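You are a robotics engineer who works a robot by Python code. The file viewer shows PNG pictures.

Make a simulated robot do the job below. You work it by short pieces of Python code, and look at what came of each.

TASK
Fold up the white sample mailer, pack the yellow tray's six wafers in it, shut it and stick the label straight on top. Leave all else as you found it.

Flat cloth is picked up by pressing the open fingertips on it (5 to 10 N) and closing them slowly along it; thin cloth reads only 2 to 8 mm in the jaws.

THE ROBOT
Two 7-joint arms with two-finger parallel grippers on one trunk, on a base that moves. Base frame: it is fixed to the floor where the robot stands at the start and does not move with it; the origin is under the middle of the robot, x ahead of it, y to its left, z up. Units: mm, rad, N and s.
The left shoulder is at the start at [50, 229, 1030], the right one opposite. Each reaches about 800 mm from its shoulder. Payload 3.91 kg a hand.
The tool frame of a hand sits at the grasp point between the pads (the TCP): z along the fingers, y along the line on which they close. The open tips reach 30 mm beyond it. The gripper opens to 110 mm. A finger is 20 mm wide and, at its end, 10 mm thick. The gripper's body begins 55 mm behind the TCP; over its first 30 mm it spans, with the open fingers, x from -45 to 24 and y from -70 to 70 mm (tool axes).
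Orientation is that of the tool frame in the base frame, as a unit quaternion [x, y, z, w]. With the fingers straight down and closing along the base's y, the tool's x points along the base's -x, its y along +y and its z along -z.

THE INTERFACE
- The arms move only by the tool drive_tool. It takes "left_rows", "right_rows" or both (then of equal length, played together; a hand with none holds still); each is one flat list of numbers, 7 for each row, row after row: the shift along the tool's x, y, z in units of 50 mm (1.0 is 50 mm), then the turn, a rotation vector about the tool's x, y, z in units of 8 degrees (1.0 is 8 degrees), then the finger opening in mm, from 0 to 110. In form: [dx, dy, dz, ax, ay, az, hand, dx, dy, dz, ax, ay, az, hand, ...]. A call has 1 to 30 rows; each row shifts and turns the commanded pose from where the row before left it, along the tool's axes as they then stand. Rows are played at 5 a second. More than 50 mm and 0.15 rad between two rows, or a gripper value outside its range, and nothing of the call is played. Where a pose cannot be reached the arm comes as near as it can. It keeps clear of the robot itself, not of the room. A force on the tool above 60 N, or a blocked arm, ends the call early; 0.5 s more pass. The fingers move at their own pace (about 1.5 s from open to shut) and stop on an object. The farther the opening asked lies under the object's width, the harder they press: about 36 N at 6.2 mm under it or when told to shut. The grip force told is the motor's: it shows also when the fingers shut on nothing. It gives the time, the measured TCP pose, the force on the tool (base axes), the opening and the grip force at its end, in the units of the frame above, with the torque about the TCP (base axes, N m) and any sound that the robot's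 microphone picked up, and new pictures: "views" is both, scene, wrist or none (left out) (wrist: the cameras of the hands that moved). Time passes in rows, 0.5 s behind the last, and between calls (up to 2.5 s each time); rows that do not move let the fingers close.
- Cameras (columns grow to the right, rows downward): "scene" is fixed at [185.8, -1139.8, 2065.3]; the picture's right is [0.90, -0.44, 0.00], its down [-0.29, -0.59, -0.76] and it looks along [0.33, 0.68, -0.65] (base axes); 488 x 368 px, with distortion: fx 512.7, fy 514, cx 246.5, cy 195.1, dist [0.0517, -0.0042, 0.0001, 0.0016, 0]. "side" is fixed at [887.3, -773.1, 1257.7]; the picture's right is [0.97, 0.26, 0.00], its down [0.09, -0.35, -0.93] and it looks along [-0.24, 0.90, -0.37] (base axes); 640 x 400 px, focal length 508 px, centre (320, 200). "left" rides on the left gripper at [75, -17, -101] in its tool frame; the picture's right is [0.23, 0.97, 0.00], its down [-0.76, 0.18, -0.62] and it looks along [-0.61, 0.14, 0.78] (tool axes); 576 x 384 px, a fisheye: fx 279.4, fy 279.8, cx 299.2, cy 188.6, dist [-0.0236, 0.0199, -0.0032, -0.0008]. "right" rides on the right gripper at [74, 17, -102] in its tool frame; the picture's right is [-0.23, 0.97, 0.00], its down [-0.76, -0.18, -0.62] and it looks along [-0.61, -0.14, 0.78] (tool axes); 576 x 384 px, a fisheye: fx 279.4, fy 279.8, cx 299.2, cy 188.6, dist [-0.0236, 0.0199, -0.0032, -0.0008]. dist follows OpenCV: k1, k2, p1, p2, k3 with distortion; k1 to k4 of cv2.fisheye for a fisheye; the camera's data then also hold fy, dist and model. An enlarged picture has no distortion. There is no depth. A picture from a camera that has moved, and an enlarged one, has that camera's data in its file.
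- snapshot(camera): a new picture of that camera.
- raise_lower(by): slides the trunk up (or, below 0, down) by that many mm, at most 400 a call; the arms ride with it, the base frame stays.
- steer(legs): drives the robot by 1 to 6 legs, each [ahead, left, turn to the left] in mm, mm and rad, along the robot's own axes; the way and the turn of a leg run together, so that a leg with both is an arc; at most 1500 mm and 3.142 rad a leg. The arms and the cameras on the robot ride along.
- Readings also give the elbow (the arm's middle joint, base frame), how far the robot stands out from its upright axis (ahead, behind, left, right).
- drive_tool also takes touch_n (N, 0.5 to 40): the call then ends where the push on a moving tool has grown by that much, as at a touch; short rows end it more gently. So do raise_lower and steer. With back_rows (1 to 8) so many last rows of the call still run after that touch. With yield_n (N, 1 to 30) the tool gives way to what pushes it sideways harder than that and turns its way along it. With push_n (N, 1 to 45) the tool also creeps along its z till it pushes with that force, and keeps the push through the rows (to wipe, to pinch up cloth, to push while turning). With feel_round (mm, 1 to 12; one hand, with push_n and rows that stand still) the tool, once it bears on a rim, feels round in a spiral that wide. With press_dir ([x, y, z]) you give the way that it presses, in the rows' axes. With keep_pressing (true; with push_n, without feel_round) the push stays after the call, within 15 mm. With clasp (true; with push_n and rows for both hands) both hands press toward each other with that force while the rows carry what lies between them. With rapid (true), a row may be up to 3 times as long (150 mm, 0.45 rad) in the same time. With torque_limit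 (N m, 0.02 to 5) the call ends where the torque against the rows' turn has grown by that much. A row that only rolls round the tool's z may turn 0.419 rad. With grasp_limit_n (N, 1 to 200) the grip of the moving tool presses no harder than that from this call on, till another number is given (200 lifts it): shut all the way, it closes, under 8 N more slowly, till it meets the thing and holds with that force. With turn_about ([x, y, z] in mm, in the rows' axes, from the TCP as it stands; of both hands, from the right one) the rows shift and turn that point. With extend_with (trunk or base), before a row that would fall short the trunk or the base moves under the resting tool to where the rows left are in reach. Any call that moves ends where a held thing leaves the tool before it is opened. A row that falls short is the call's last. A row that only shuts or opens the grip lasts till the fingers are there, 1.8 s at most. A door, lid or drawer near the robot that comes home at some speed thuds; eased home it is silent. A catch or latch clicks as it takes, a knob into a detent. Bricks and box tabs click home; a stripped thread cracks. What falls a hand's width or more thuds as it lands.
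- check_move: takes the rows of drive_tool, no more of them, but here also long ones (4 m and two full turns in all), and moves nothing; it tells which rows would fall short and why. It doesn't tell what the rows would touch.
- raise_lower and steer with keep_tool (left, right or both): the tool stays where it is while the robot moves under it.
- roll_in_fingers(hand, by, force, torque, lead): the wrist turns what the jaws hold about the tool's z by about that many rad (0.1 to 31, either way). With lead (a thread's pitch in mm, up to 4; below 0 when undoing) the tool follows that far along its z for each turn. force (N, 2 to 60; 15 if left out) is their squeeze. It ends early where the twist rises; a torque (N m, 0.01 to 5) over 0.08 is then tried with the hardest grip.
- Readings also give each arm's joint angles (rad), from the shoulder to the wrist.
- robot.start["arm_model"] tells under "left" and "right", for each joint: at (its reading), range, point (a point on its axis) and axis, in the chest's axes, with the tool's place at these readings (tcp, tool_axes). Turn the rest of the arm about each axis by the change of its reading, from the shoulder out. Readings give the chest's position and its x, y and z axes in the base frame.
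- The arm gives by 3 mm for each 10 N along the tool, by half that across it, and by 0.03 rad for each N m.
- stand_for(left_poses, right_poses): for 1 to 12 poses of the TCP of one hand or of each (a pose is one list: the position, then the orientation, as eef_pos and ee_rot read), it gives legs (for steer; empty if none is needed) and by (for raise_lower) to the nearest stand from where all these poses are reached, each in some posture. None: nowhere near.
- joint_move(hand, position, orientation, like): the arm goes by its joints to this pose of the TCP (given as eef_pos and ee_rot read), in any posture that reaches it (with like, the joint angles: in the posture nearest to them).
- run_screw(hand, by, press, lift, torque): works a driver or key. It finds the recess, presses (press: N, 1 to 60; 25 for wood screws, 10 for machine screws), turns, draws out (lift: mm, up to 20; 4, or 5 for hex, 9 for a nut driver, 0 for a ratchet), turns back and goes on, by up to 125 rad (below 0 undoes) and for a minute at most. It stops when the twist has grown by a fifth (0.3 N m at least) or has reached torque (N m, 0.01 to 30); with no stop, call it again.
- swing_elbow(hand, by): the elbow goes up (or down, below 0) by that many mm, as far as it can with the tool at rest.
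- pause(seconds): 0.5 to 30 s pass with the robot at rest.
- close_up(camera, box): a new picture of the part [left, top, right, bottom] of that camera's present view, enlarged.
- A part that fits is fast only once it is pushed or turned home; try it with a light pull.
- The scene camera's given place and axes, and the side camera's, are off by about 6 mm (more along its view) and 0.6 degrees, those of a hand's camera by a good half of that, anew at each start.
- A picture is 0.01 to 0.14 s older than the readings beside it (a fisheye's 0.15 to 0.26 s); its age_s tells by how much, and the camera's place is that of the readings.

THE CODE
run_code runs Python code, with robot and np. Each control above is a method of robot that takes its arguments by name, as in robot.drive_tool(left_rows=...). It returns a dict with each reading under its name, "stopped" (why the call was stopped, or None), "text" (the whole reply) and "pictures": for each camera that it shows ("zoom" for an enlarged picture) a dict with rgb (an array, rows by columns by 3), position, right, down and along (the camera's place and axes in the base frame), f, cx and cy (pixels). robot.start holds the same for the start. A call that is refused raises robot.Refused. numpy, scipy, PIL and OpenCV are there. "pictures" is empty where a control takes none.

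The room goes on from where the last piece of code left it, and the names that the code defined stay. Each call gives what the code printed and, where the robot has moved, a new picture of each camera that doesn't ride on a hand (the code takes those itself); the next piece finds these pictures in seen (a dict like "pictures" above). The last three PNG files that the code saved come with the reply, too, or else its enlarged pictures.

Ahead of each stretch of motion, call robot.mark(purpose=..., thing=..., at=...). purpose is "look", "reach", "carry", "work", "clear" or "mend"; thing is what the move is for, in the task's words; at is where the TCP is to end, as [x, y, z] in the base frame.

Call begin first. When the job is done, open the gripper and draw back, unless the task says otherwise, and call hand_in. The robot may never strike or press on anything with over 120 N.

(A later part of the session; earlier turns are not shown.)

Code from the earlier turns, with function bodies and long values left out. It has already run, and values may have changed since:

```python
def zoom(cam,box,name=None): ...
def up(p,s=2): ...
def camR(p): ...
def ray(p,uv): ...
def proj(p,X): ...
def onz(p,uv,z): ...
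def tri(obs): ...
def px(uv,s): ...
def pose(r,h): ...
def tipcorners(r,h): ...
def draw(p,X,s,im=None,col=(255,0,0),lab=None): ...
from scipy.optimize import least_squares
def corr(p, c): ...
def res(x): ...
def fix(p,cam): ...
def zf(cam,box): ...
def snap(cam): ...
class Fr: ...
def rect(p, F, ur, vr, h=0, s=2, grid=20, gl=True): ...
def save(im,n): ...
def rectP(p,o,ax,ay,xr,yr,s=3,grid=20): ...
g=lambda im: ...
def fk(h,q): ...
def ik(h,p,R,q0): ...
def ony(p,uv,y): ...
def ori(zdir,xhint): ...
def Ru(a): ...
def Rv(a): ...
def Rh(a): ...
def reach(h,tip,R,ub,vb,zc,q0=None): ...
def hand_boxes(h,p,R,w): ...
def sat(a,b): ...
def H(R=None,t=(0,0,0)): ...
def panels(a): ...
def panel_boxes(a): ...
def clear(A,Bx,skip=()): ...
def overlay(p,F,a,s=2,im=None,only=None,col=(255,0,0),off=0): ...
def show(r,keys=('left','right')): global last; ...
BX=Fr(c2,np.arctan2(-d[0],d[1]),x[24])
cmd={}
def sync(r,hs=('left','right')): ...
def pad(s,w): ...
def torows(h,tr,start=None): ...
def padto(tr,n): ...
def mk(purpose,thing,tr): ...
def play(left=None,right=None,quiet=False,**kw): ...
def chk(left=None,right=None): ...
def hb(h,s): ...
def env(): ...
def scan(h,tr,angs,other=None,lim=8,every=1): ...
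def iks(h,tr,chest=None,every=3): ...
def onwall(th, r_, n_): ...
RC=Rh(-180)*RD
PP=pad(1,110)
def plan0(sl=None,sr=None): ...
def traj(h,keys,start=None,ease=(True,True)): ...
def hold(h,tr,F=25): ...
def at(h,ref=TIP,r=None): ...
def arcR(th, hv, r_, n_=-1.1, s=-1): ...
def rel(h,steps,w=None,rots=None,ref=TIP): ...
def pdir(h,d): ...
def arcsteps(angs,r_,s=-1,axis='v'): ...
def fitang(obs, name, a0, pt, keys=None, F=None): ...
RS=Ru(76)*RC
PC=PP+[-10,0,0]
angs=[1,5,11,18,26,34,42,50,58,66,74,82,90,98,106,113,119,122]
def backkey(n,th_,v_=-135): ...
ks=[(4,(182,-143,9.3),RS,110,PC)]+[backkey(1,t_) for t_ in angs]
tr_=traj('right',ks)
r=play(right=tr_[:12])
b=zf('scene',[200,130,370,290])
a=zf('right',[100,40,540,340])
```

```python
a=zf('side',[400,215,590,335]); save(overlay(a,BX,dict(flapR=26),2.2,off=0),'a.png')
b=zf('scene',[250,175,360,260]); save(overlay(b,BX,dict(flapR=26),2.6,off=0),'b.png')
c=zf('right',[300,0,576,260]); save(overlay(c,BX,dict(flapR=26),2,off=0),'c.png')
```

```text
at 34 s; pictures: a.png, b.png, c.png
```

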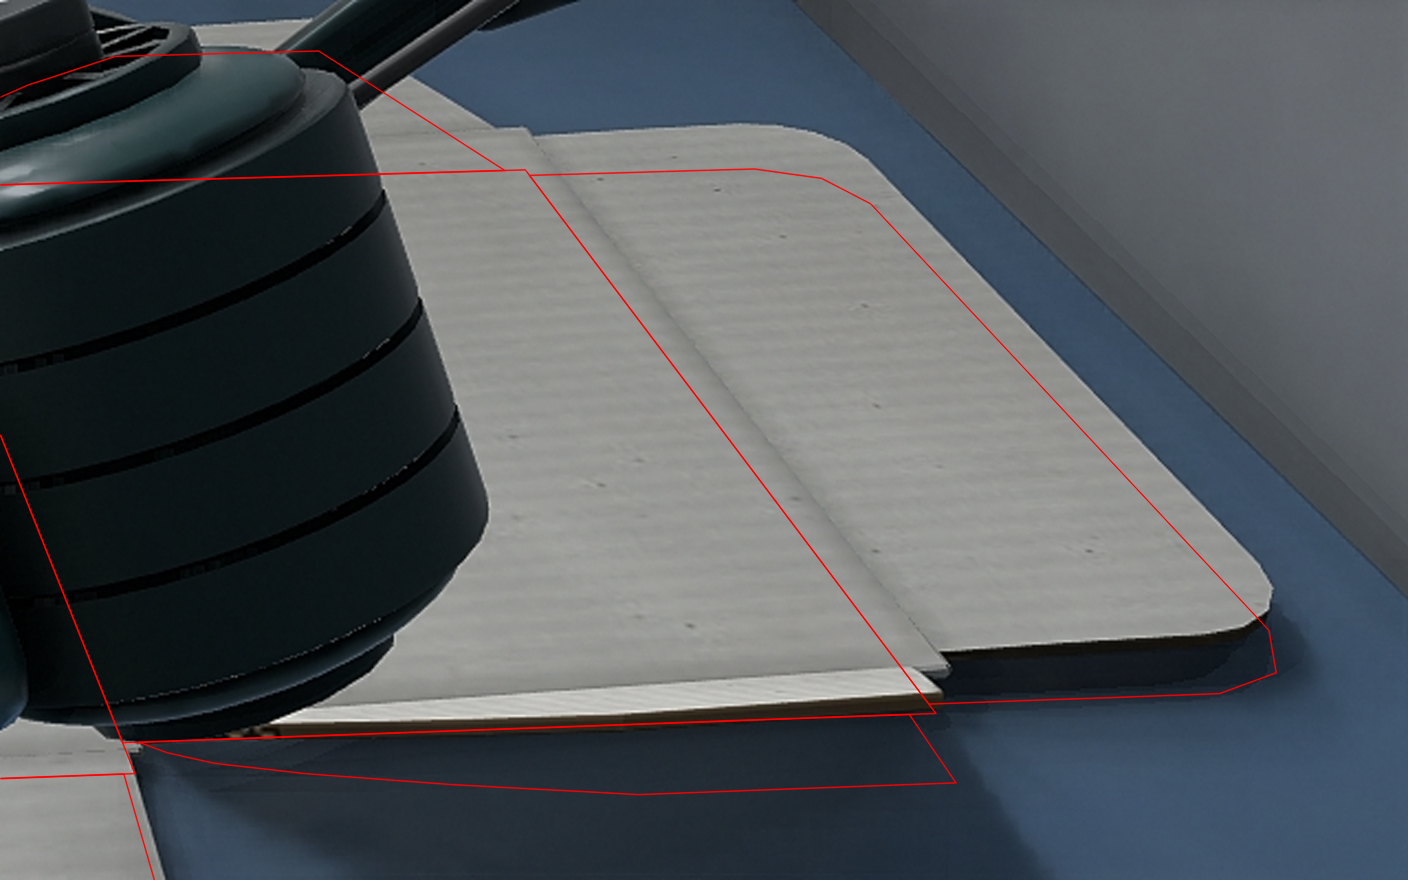

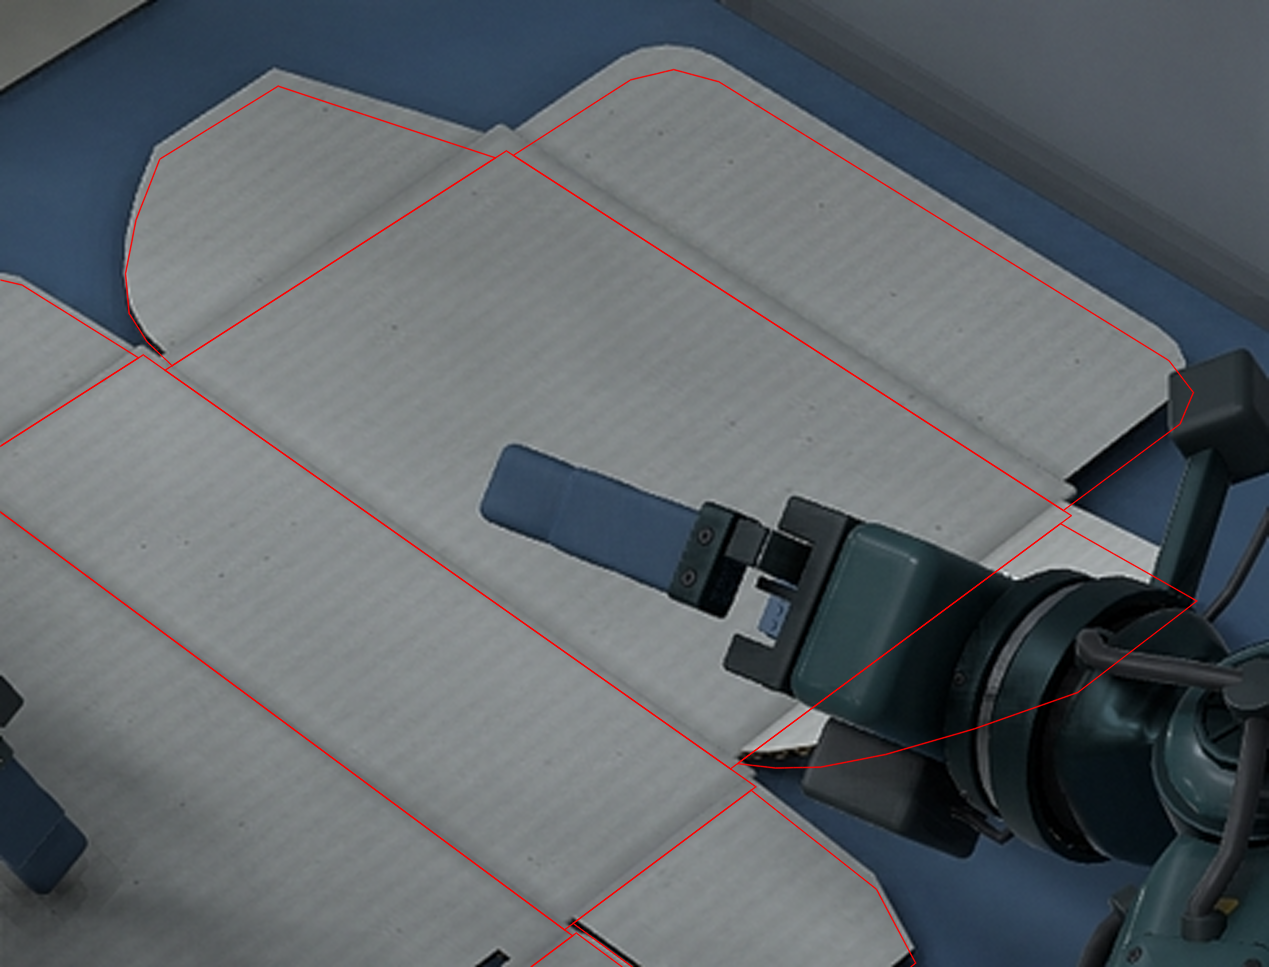

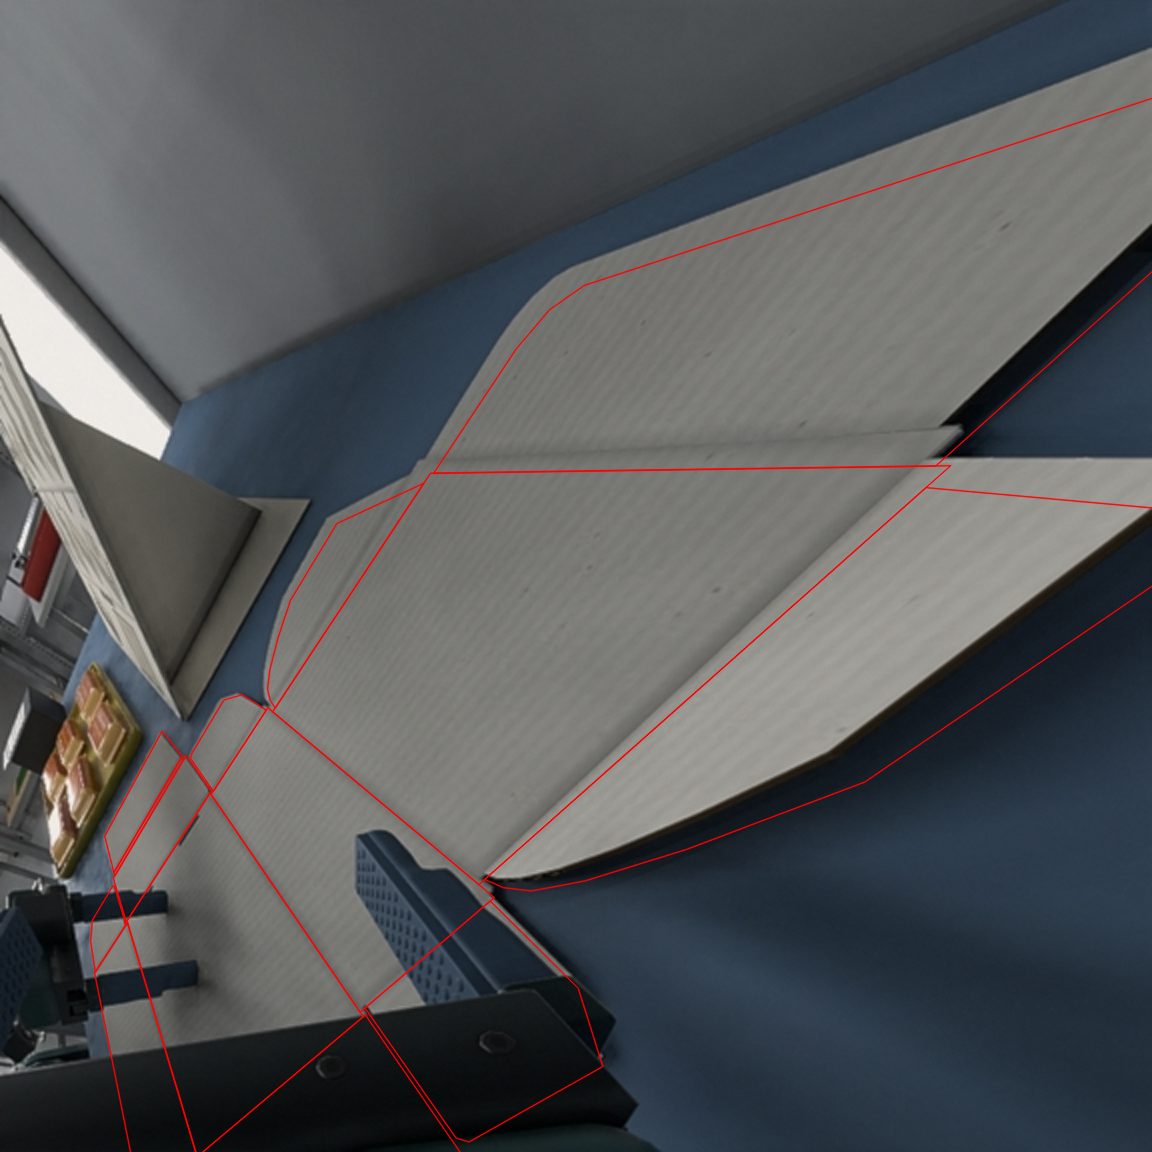

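```python
print(fitang([(a,px((948,663),2.2)),(c,px((962,429),2)),(b,px((1076,489),2.6))],'lid',dict(back=1,lid=2),(151,-115.5,0),keys=['lid']))
print(fitang([(c,px((832,754),2))],'flapR',dict(back=1,lid=2.3,flapR=33),(70.5,68,0)), fitang([(a,px((941,697),2.2))],'flapR',dict(back=1,lid=2.3,flapR=33),(70.5,121,0)))
def gflap(n,back,lid,al,d_,w,y_=50):
    M=panels(dict(back=back,lid=lid,flapR=al))['flapR'][0]
    p_=(M@[d_,y_,0,1])[:3]; R_=ori(-M[:3,0],M[:3,1]); return (n,p_,R_,w)
k=gflap(1,1,2.3,34,26,16); print(k[1],np.round(k[2].as_matrix(),2).tolist())
p0,R0_,_=cmd['right']
kk=[(5,(140,-195,95),Rv(-25)*Ru(68)*RC,60),gflap(6,1,2.3,34,78,18),gflap(4,1,2.3,34,27,16)]
tA=traj('right',kk); scan('right',tA,dict(back=1,lid=2.3,flapR=34)); 
angs=[3,7,13,20,27,34,41,48,55,62,69,76,83,90,97,104,111,117,121,123]
alf=lambda t_:np.interp(t_,[0,25,123],[34,30,-6])
tB=traj('right',[gflap(1,t_,2.5,alf(t_),27,0) for t_ in angs],start=tA[-1]); _=torows('right',tA+tB)
chk(right=tA+tB); iks('right',tA+tB,every=4)
for i in range(0,20,3): print(i,[q for q in clear(hb('right',tB[i]),panel_boxes(dict(back=angs[i],flapR=alf(angs[i]),lid=2.5))+env()) if q[0]<15 and q[2]!='flapR'][:8])
```

```text
(array([2.9]), array([-0.7,  0.1,  0.9, -0.1,  1.1,  0.2]))
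(array([32.]), array([-2.3,  2.8])) (array([31.5]), array([ 0.2, -0. ]))
[ 205.6 -135.6   17.3] [[1.0, 0.05, 0.03], [0.0, -0.56, 0.83], [0.06, -0.83, -0.56]]
10 [(7.5, 'f+', 'flapR'), (7.5, 'f-', 'flapR')]
11 [(5.1, 'f-', 'flapR'), (6.0, 'f-', 'flapR')]
12 [(5.1, 'f-', 'flapR'), (5.1, 'f-', 'flapR'), (5.1, 'f-', 'flapR'), (7.8, 'F-', 'flapR')]
13 [(6.0, 'F-', 'flapR'), (6.0, 'F-', 'flapR'), (6.0, 'f-', 'flapR'), (6.0, 'f-', 'flapR'), (6.0, 'f-', 'flapR')]
14 [(5.9, 'f+', 'table'), (6.5, 'F+', 'flapR'), (6.5, 'F+', 'flapR'), (6.5, 'F-', 'flapR'), (6.5, 'F-', 'flapR')]
every row is in reach
0 [0.73, 0.86, -0.63, 1.51, -0.94, 1.26, -0.42] 0.0 elbow [-190.  -423.4  149.4]
4 [0.74, 0.9, -0.65, 1.32, -0.9, 1.28, -0.27] 0.0 elbow [-195.2 -431.5  157.1]
8 [1.0, 0.71, -0.82, 0.97, -1.07, 1.42, -0.09] 0.0 elbow [-130.3 -386.6  173.4]
12 [1.06, 0.58, -0.9, 0.82, -1.15, 1.43, -0.02] 0.0 elbow [-103.3 -352.1  174.6]
16 [0.99, 0.61, -0.87, 0.97, -1.15, 1.31, -0.04] 0.0 elbow [-116.3 -361.3  162.4]
20 [0.75, 0.78, -0.66, 1.37, -1.09, 1.08, -0.33] 0.0 elbow [-175.6 -405.1  138.2]
24 [0.49, 0.77, -0.38, 1.53, -0.94, 1.1, -0.87] 0.0 elbow [-221.  -407.1  103. ]
28 [0.34, 0.72, -0.21, 1.59, -0.87, 1.29, -1.4] 0.0 elbow [-247.1 -396.4   78.2]
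32 [0.25, 0.7, -0.14, 1.65, -0.9, 1.48, -1.85] 0.0 elbow [-264.6 -392.7   68. ]
34 [0.23, 0.7, -0.12, 1.67, -0.92, 1.51, -1.95] 0.0 elbow [-269.1 -393.    66.8]
0 []
3 []
6 []
9 []
12 []
15 []
18 []
at 34 s; pictures: scene, side
```

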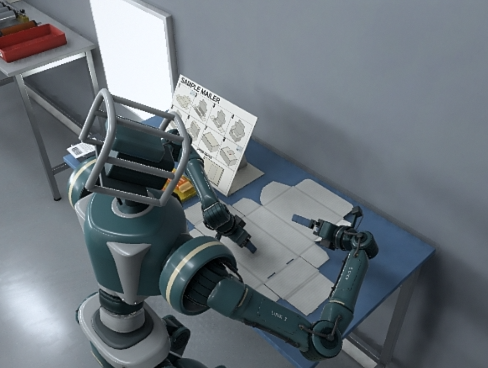

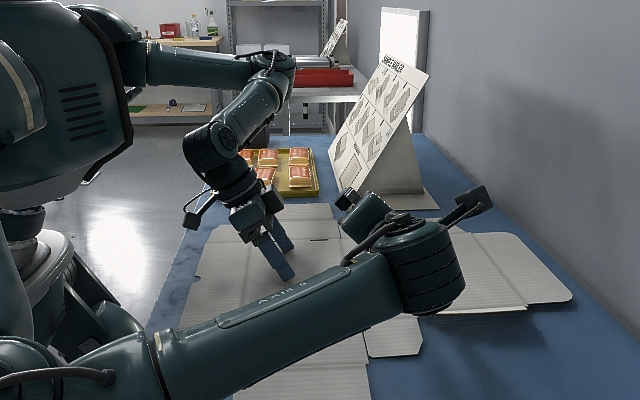

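```python
kk=[(5,(140,-195,95),Rv(-25)*Ru(68)*RC,60),gflap(6,1,2.9,32,80,18),gflap(4,1,2.9,32,29,16)]
tA=traj('right',kk); tA=tA+[tA[-1][:2]+(0.,)]
mk('mend',"mailer lid's side flap",tA)
r=play(right=tA)
a=zf('right',[130,40,450,300]); save(overlay(a,BX,dict(back=1,lid=2.9,flapR=32),1.5,off=0),'a.png')
```

```text
t 37.4 stopped: None
right tip [ 205.4 -138.2   19.9] z [0.04, 0.85, -0.52] x [1.0, 0.0, 0.07] F [-1.1 -0.6  0.6] w 2.1 36.0 elb [-103.5 -341.9  167.1] q [1.03, 0.54, -0.9, 0.8, -1.12, 1.4, -0.06]
["right joints allow a turn about the tool's z of: [3.142, -2.967]"]
   right meas-cmd [0.1 0.3 1. ] [ 0.5 -0.1  0.1] tq [-0.0, 0.09, -0.14]
at 37 s; pictures: scene, side, a.png
```

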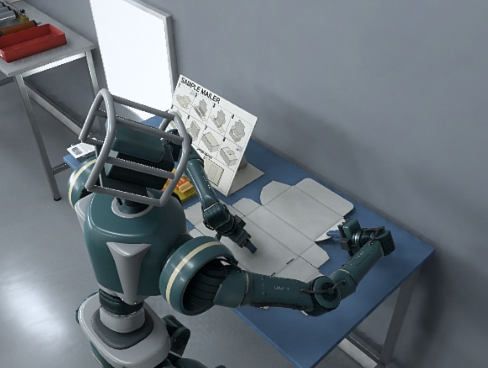

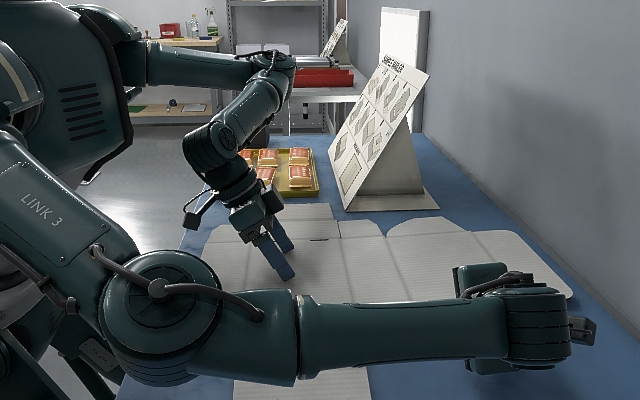

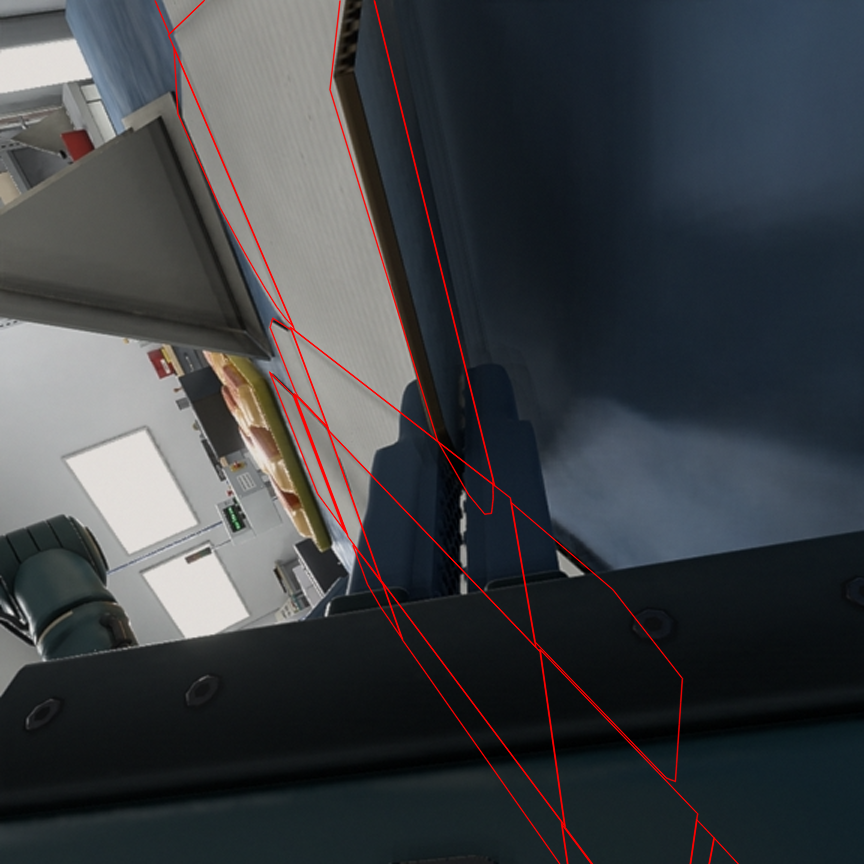

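```python
angs=[3,7,13,20,27,34,41,48,55,62]
alf=lambda t_:np.interp(t_,[0,25,123],[32,28,-6])
tB=traj('right',[gflap(1,t_,2.9,alf(t_),29,0) for t_ in angs]); tB=padto(tB,11)
mk('work',"fold up the mailer's back wall",tB)
r=play(right=tB); print(BX.R.inv().apply(r['left_contact_force']))
A_=dict(back=62,lid=2.9,flapR=alf(62))
b=zf('scene',[200,130,370,290]); save(overlay(b,BX,A_,2.4,off=0),'b.png')
a=zf('side',[200,80,520,400]); save(overlay(a,BX,A_,2,off=0),'a.png')
```

```text
t 39.8 stopped: None
right tip [ 129.8 -141.7  114.8] z [0.24, 0.97, -0.1] x [0.42, -0.01, 0.91] F [-0.3  3.6 -7.8] w 1.8 36.3 elb [-219.8 -408.7  110. ] q [0.5, 0.79, -0.43, 1.51, -0.87, 1.1, -0.94]
["right joints allow a turn about the tool's z of: [4.887, -2.269]"]
   right meas-cmd [ 0.8  0.3 -2.3] [ 0.6 -0.3 -0.1] tq [0.12, -0.02, -0.22]
[-2.4  4.5 26.9]
at 40 s; pictures: scene, side, b.png, a.png
```

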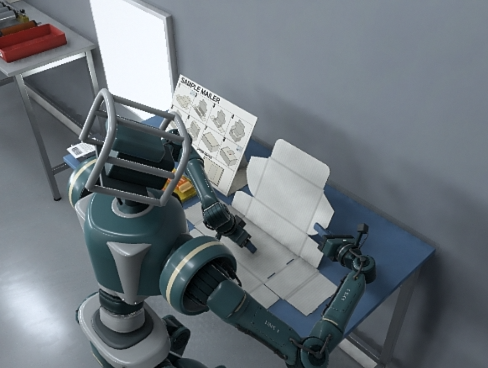

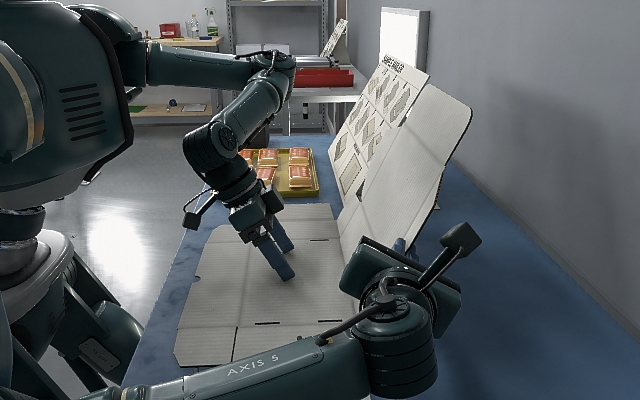

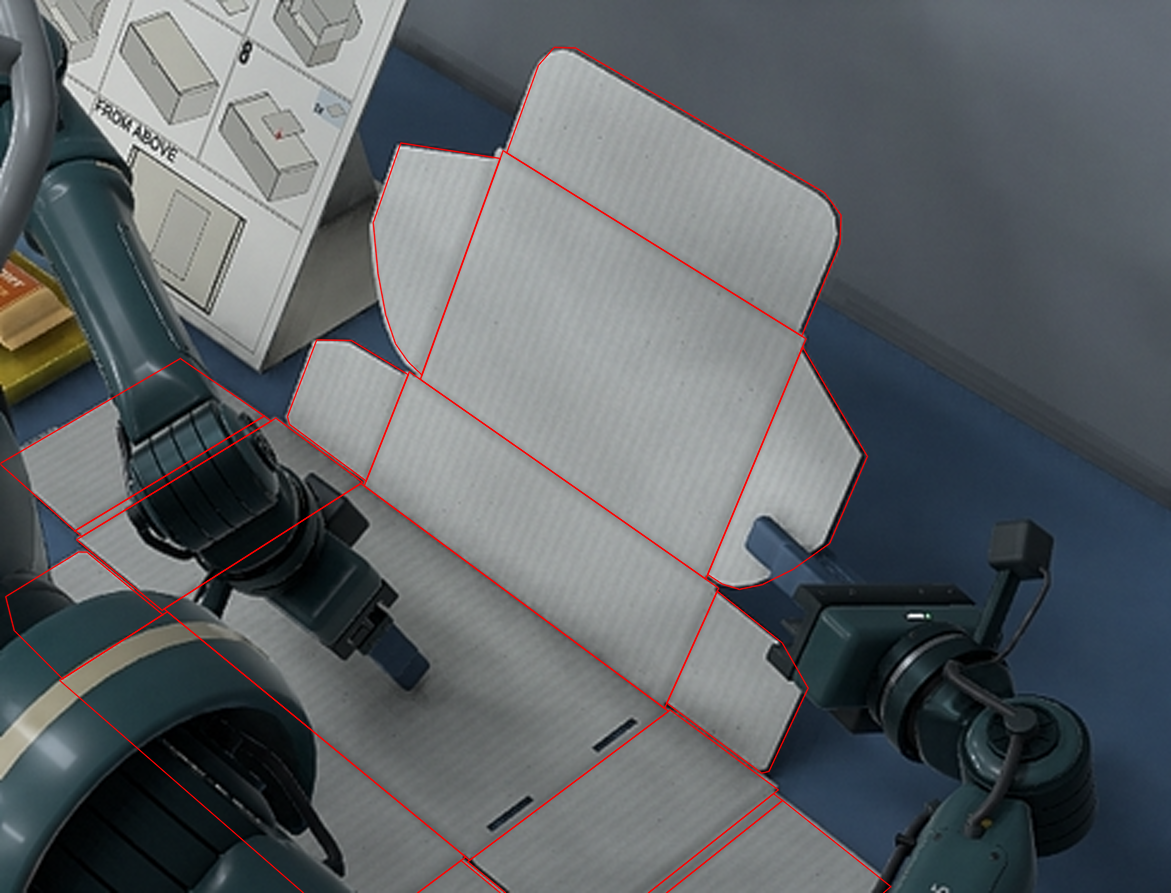

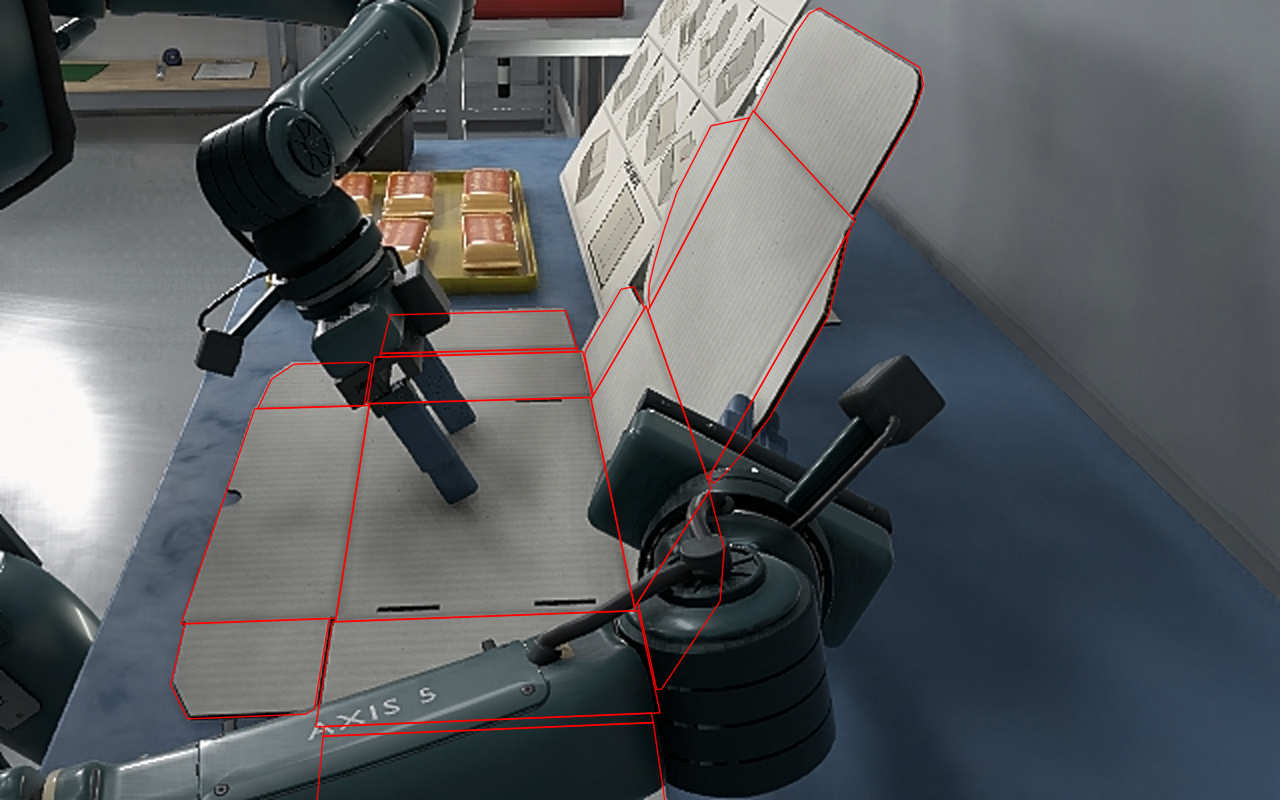

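```python
alf=lambda t_:np.interp(t_,[0,25,62,124],[32,28,15.2,-4])
up_=[66,73,80,87,94,101,108,114,119,122.5,124]; dn=[122,117,110,103,96,91,89]
def yy(t_): return np.interp(t_,[62,80],[50,48.3])
tB=traj('right',[gflap(1,t_,2.9,alf(t_),29,0,yy(t_)) for t_ in up_]); tB=padto(tB,len(tB)+1)
mk('work',"fold up the mailer's back wall",tB)
r=play(right=tB); print(BX.R.inv().apply(r['left_contact_force']))
A_=dict(back=124,lid=2.9,flapR=-4)
b=zf('scene',[170,130,340,290]); save(overlay(b,BX,A_,2.4,off=0),'b.png')
a=zf('side',[160,80,480,400]); save(overlay(a,BX,A_,2,off=0),'a.png')
```

```text
t 42.3 stopped: None
right tip [   9.4 -144.7  107. ] z [-0.04, 1.0, -0.02] x [-0.59, -0.01, 0.81] F [ 8.1 -1.2  3. ] w 2.8 36.0 elb [-276.1 -399.8   71.2] q [0.19, 0.73, -0.13, 1.68, -0.86, 1.45, -2.01]
["right joints allow a turn about the tool's z of: [5.585, -1.222]", 'the left forearm leant on something, up to 5 N']
   right meas-cmd [ 2.9 -1.8  2.5] [ 1.2  0.7 -0.9] tq [0.2, 0.71, -0.49]
[-3.   1.6 28.9]
at 42 s; pictures: scene, side, b.png, a.png
```

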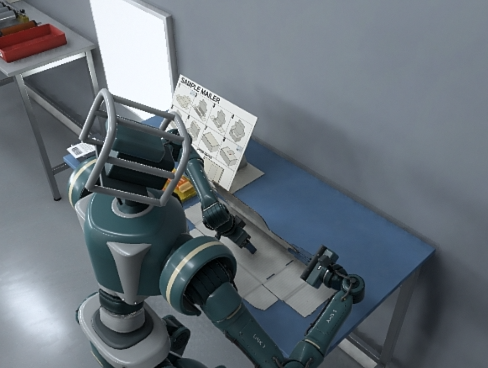

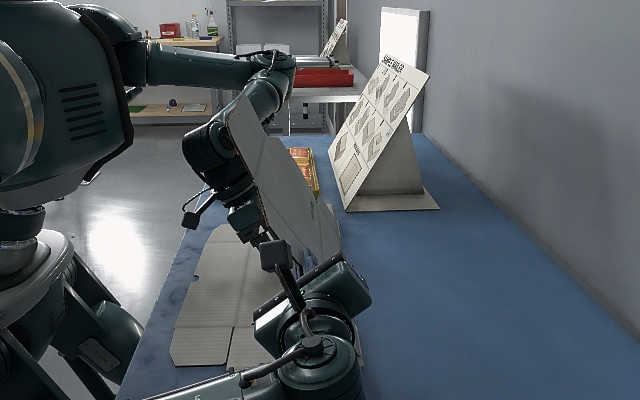

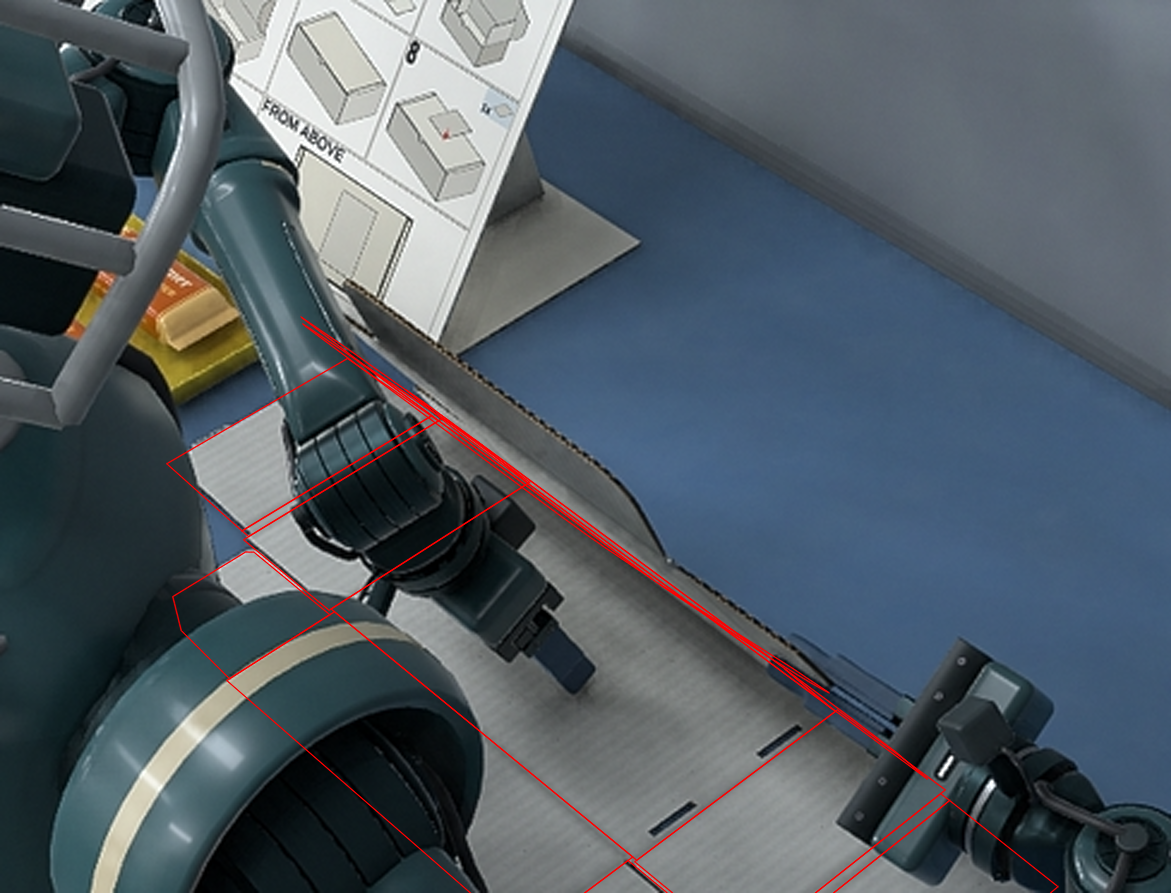

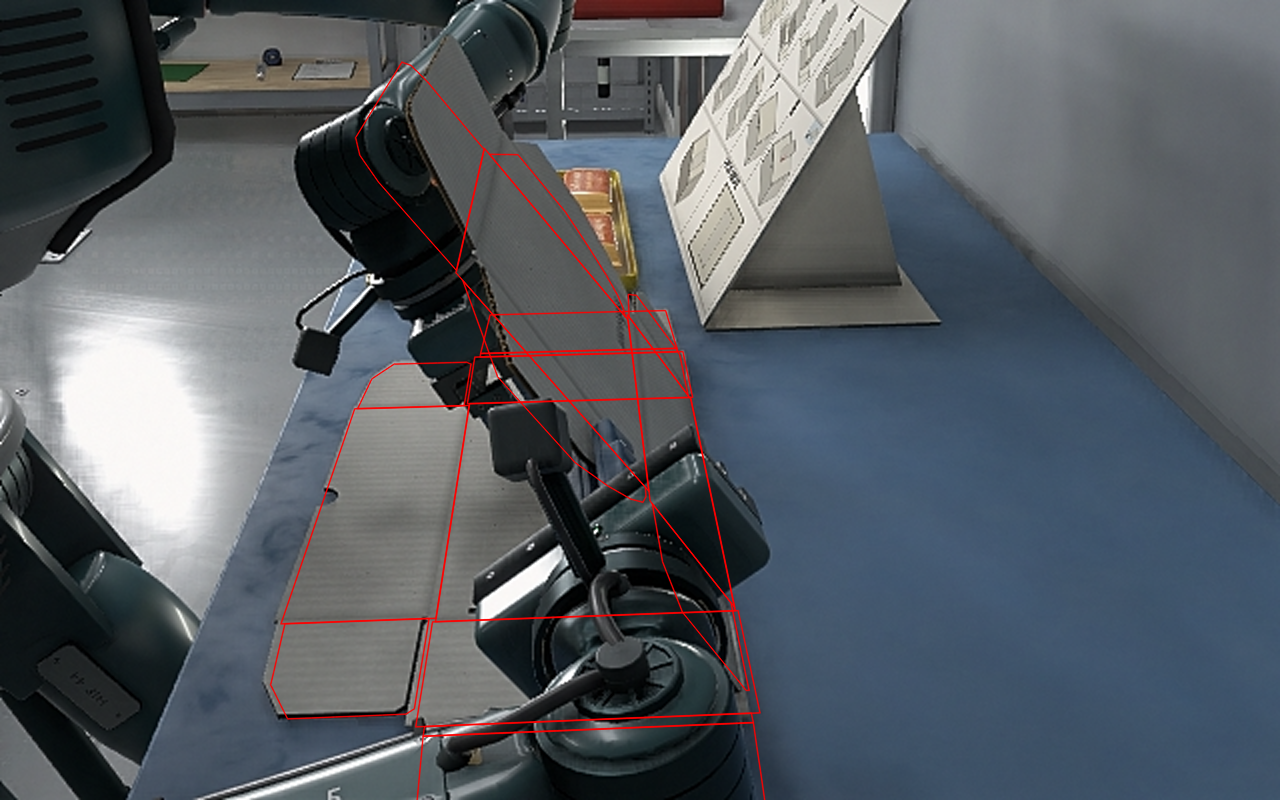

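```python
tB=traj('right',[gflap(1,t_,2.9,np.interp(t_,[88,124],[8,-4]),29,0,48.3) for t_ in [121,115,108,101,95,90,87]])
tB=tB+[tB[-1][:2]+(60.,)]
mk('work',"fold up the mailer's back wall",tB)
r=play(right=tB); print(BX.R.inv().apply(r['left_contact_force']))
A_=dict(back=87,lid=0,flapR=20)
b=zf('scene',[190,130,360,290]); save(overlay(b,BX,A_,2.4,off=0),'b.png')
a=zf('side',[160,40,520,400]); save(overlay(a,BX,A_,2,off=0),'a.png')
c=zf('left',[60,60,560,300]); save(overlay(c,BX,A_,2,off=0),'c.png')
```

```text
t 44.8 stopped: None
right tip [  75.9 -143.   125.1] z [0.14, 0.99, 0.0] x [-0.0, -0.0, 1.0] F [ 0.8  0.3 -1.1] w 59.9 0.6 elb [-248.  -403.5   90. ] q [0.34, 0.76, -0.26, 1.6, -0.81, 1.23, -1.39]
["right joints allow a turn about the tool's z of: [5.061, -1.745]", 'the left forearm leant on something, up to 5 N']
   right meas-cmd [-1.7 -0.3 -0.7] [ 0.1 -0.1  0.2] tq [0.02, 0.03, -0.03]
[-3.3  3.8 29.1]
at 45 s; pictures: scene, side, b.png, a.png, c.png
```

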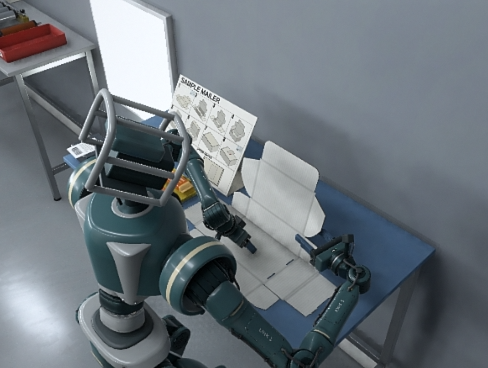

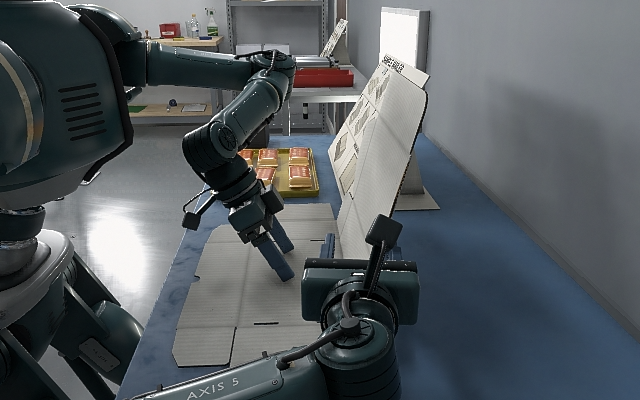

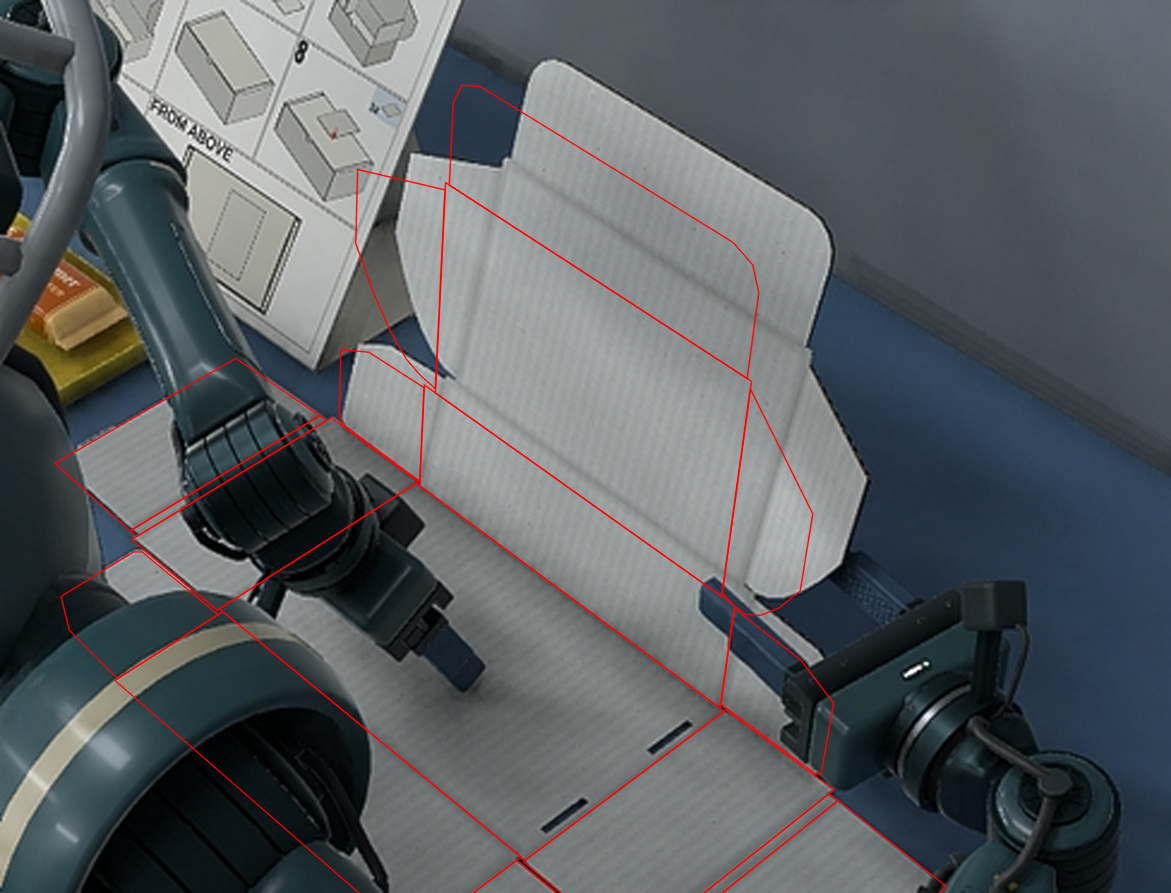

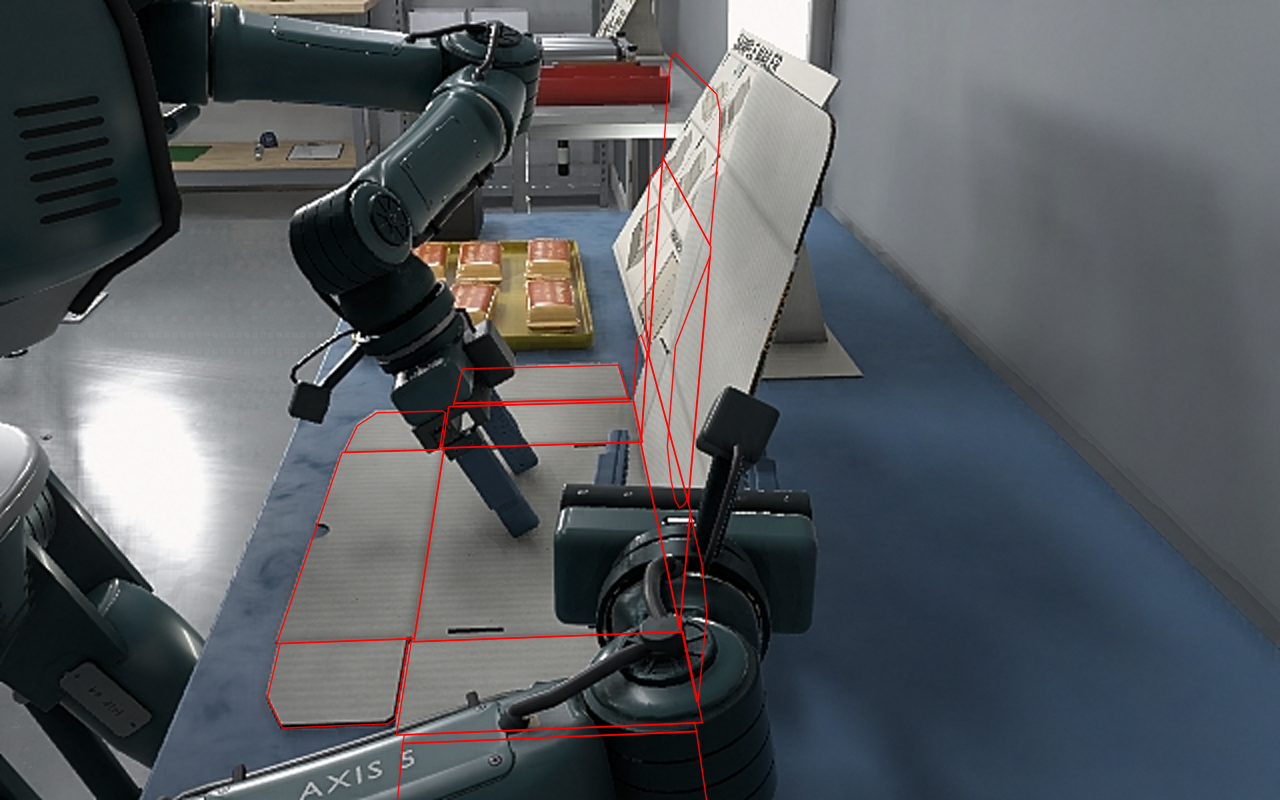

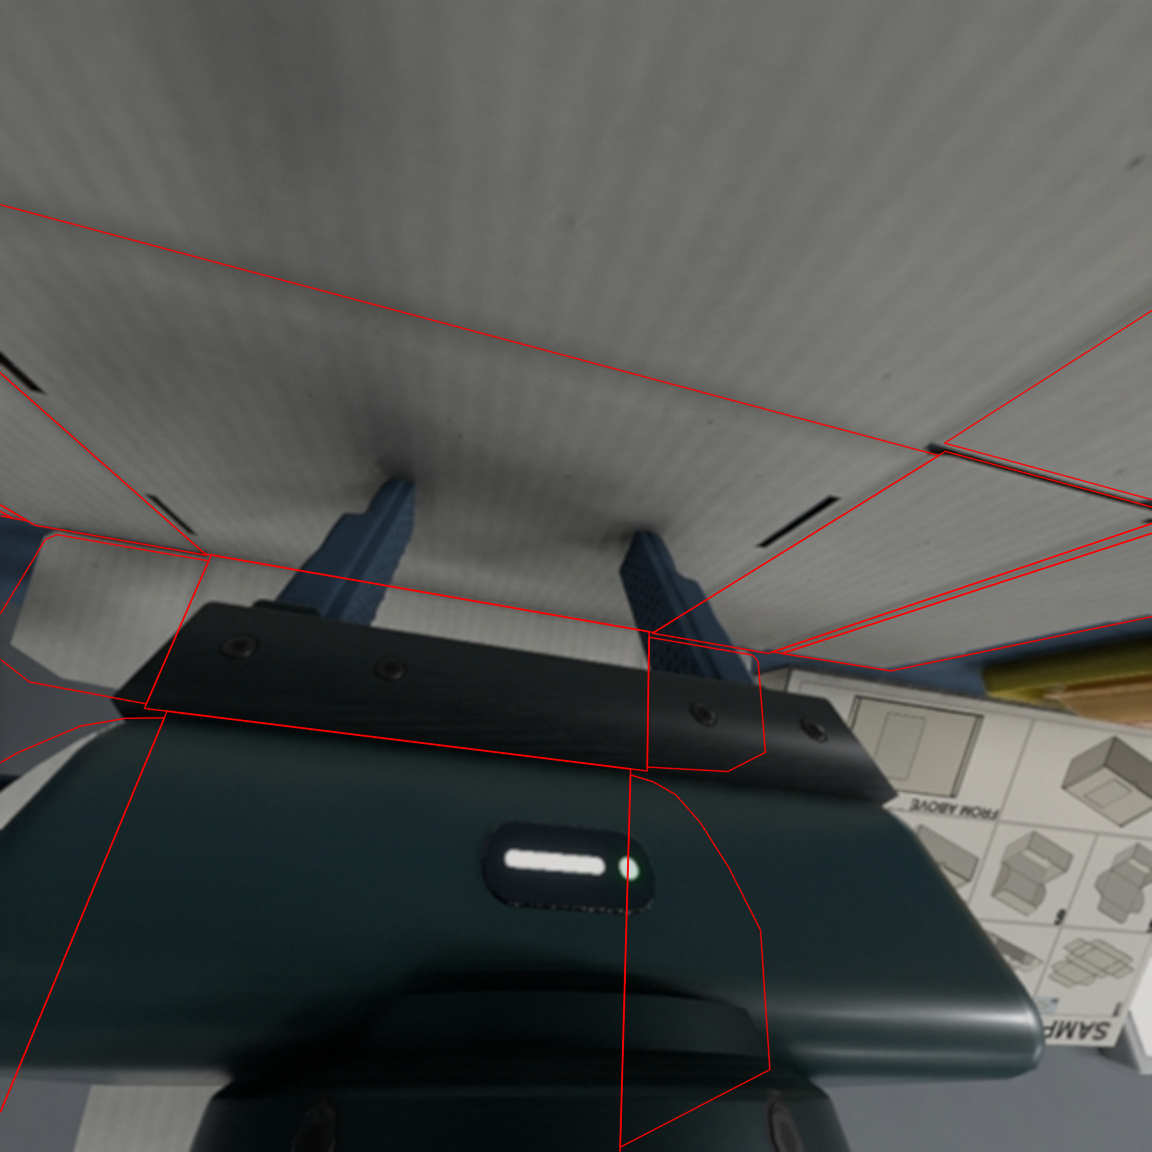

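```python
def fitpts(obs,a0,keys,F=None,move=False):
    F=F or BX
    def f(x_):
        a_=dict(a0); a_.update(dict(zip(keys,x_))); P=panels(a_); F2=F
        if move: F2=Fr(F.w([x_[-3],x_[-2],0]),F.yaw+np.radians(x_[-1]),F.o[2])
        return np.concatenate([proj(p_,F2.w((P[n][0]@np.r_[pt,1])[:3]))[0]-px(uv,s) for p_,s,uv,n,pt in obs])
    s=least_squares(f,[a0.get(k,0.1) for k in keys]+([0.1]*3 if move else [])); print(dict(zip(keys+['du','dv','dyaw'],np.round(s.x,1).tolist())),np.round(s.fun,1))
    return s.x
fitpts([(b,2.4,(413,153),'flapL',(72,-121,0)),(b,2.4,(507,158),'lid',(151,115.5,0)),(b,2.4,(811,350),'lid',(151,-115.5,0)),(b,2.4,(869,478),'flapR',(71,121,0)),(b,2.4,(362,344),'earLB',(73.5,-61,0)),(b,2.4,(388,344),'earLB',(48.5,-74,0))],dict(back=73,flapR=10),['back','lid','flapR'])
c=zf('right',[150,40,450,290]); save(overlay(c,BX,dict(back=72,flapR=10),2,off=0),'c.png')
```

```text
{'back': 72.7, 'lid': 3.5, 'flapR': 18.9} [-0.9 -1.8 -1.1 -0.5  1.1  0.9 -0.1 -1.2 -1.4 -1.1  1.2 -0.6]
at 45 s; pictures: c.png
```

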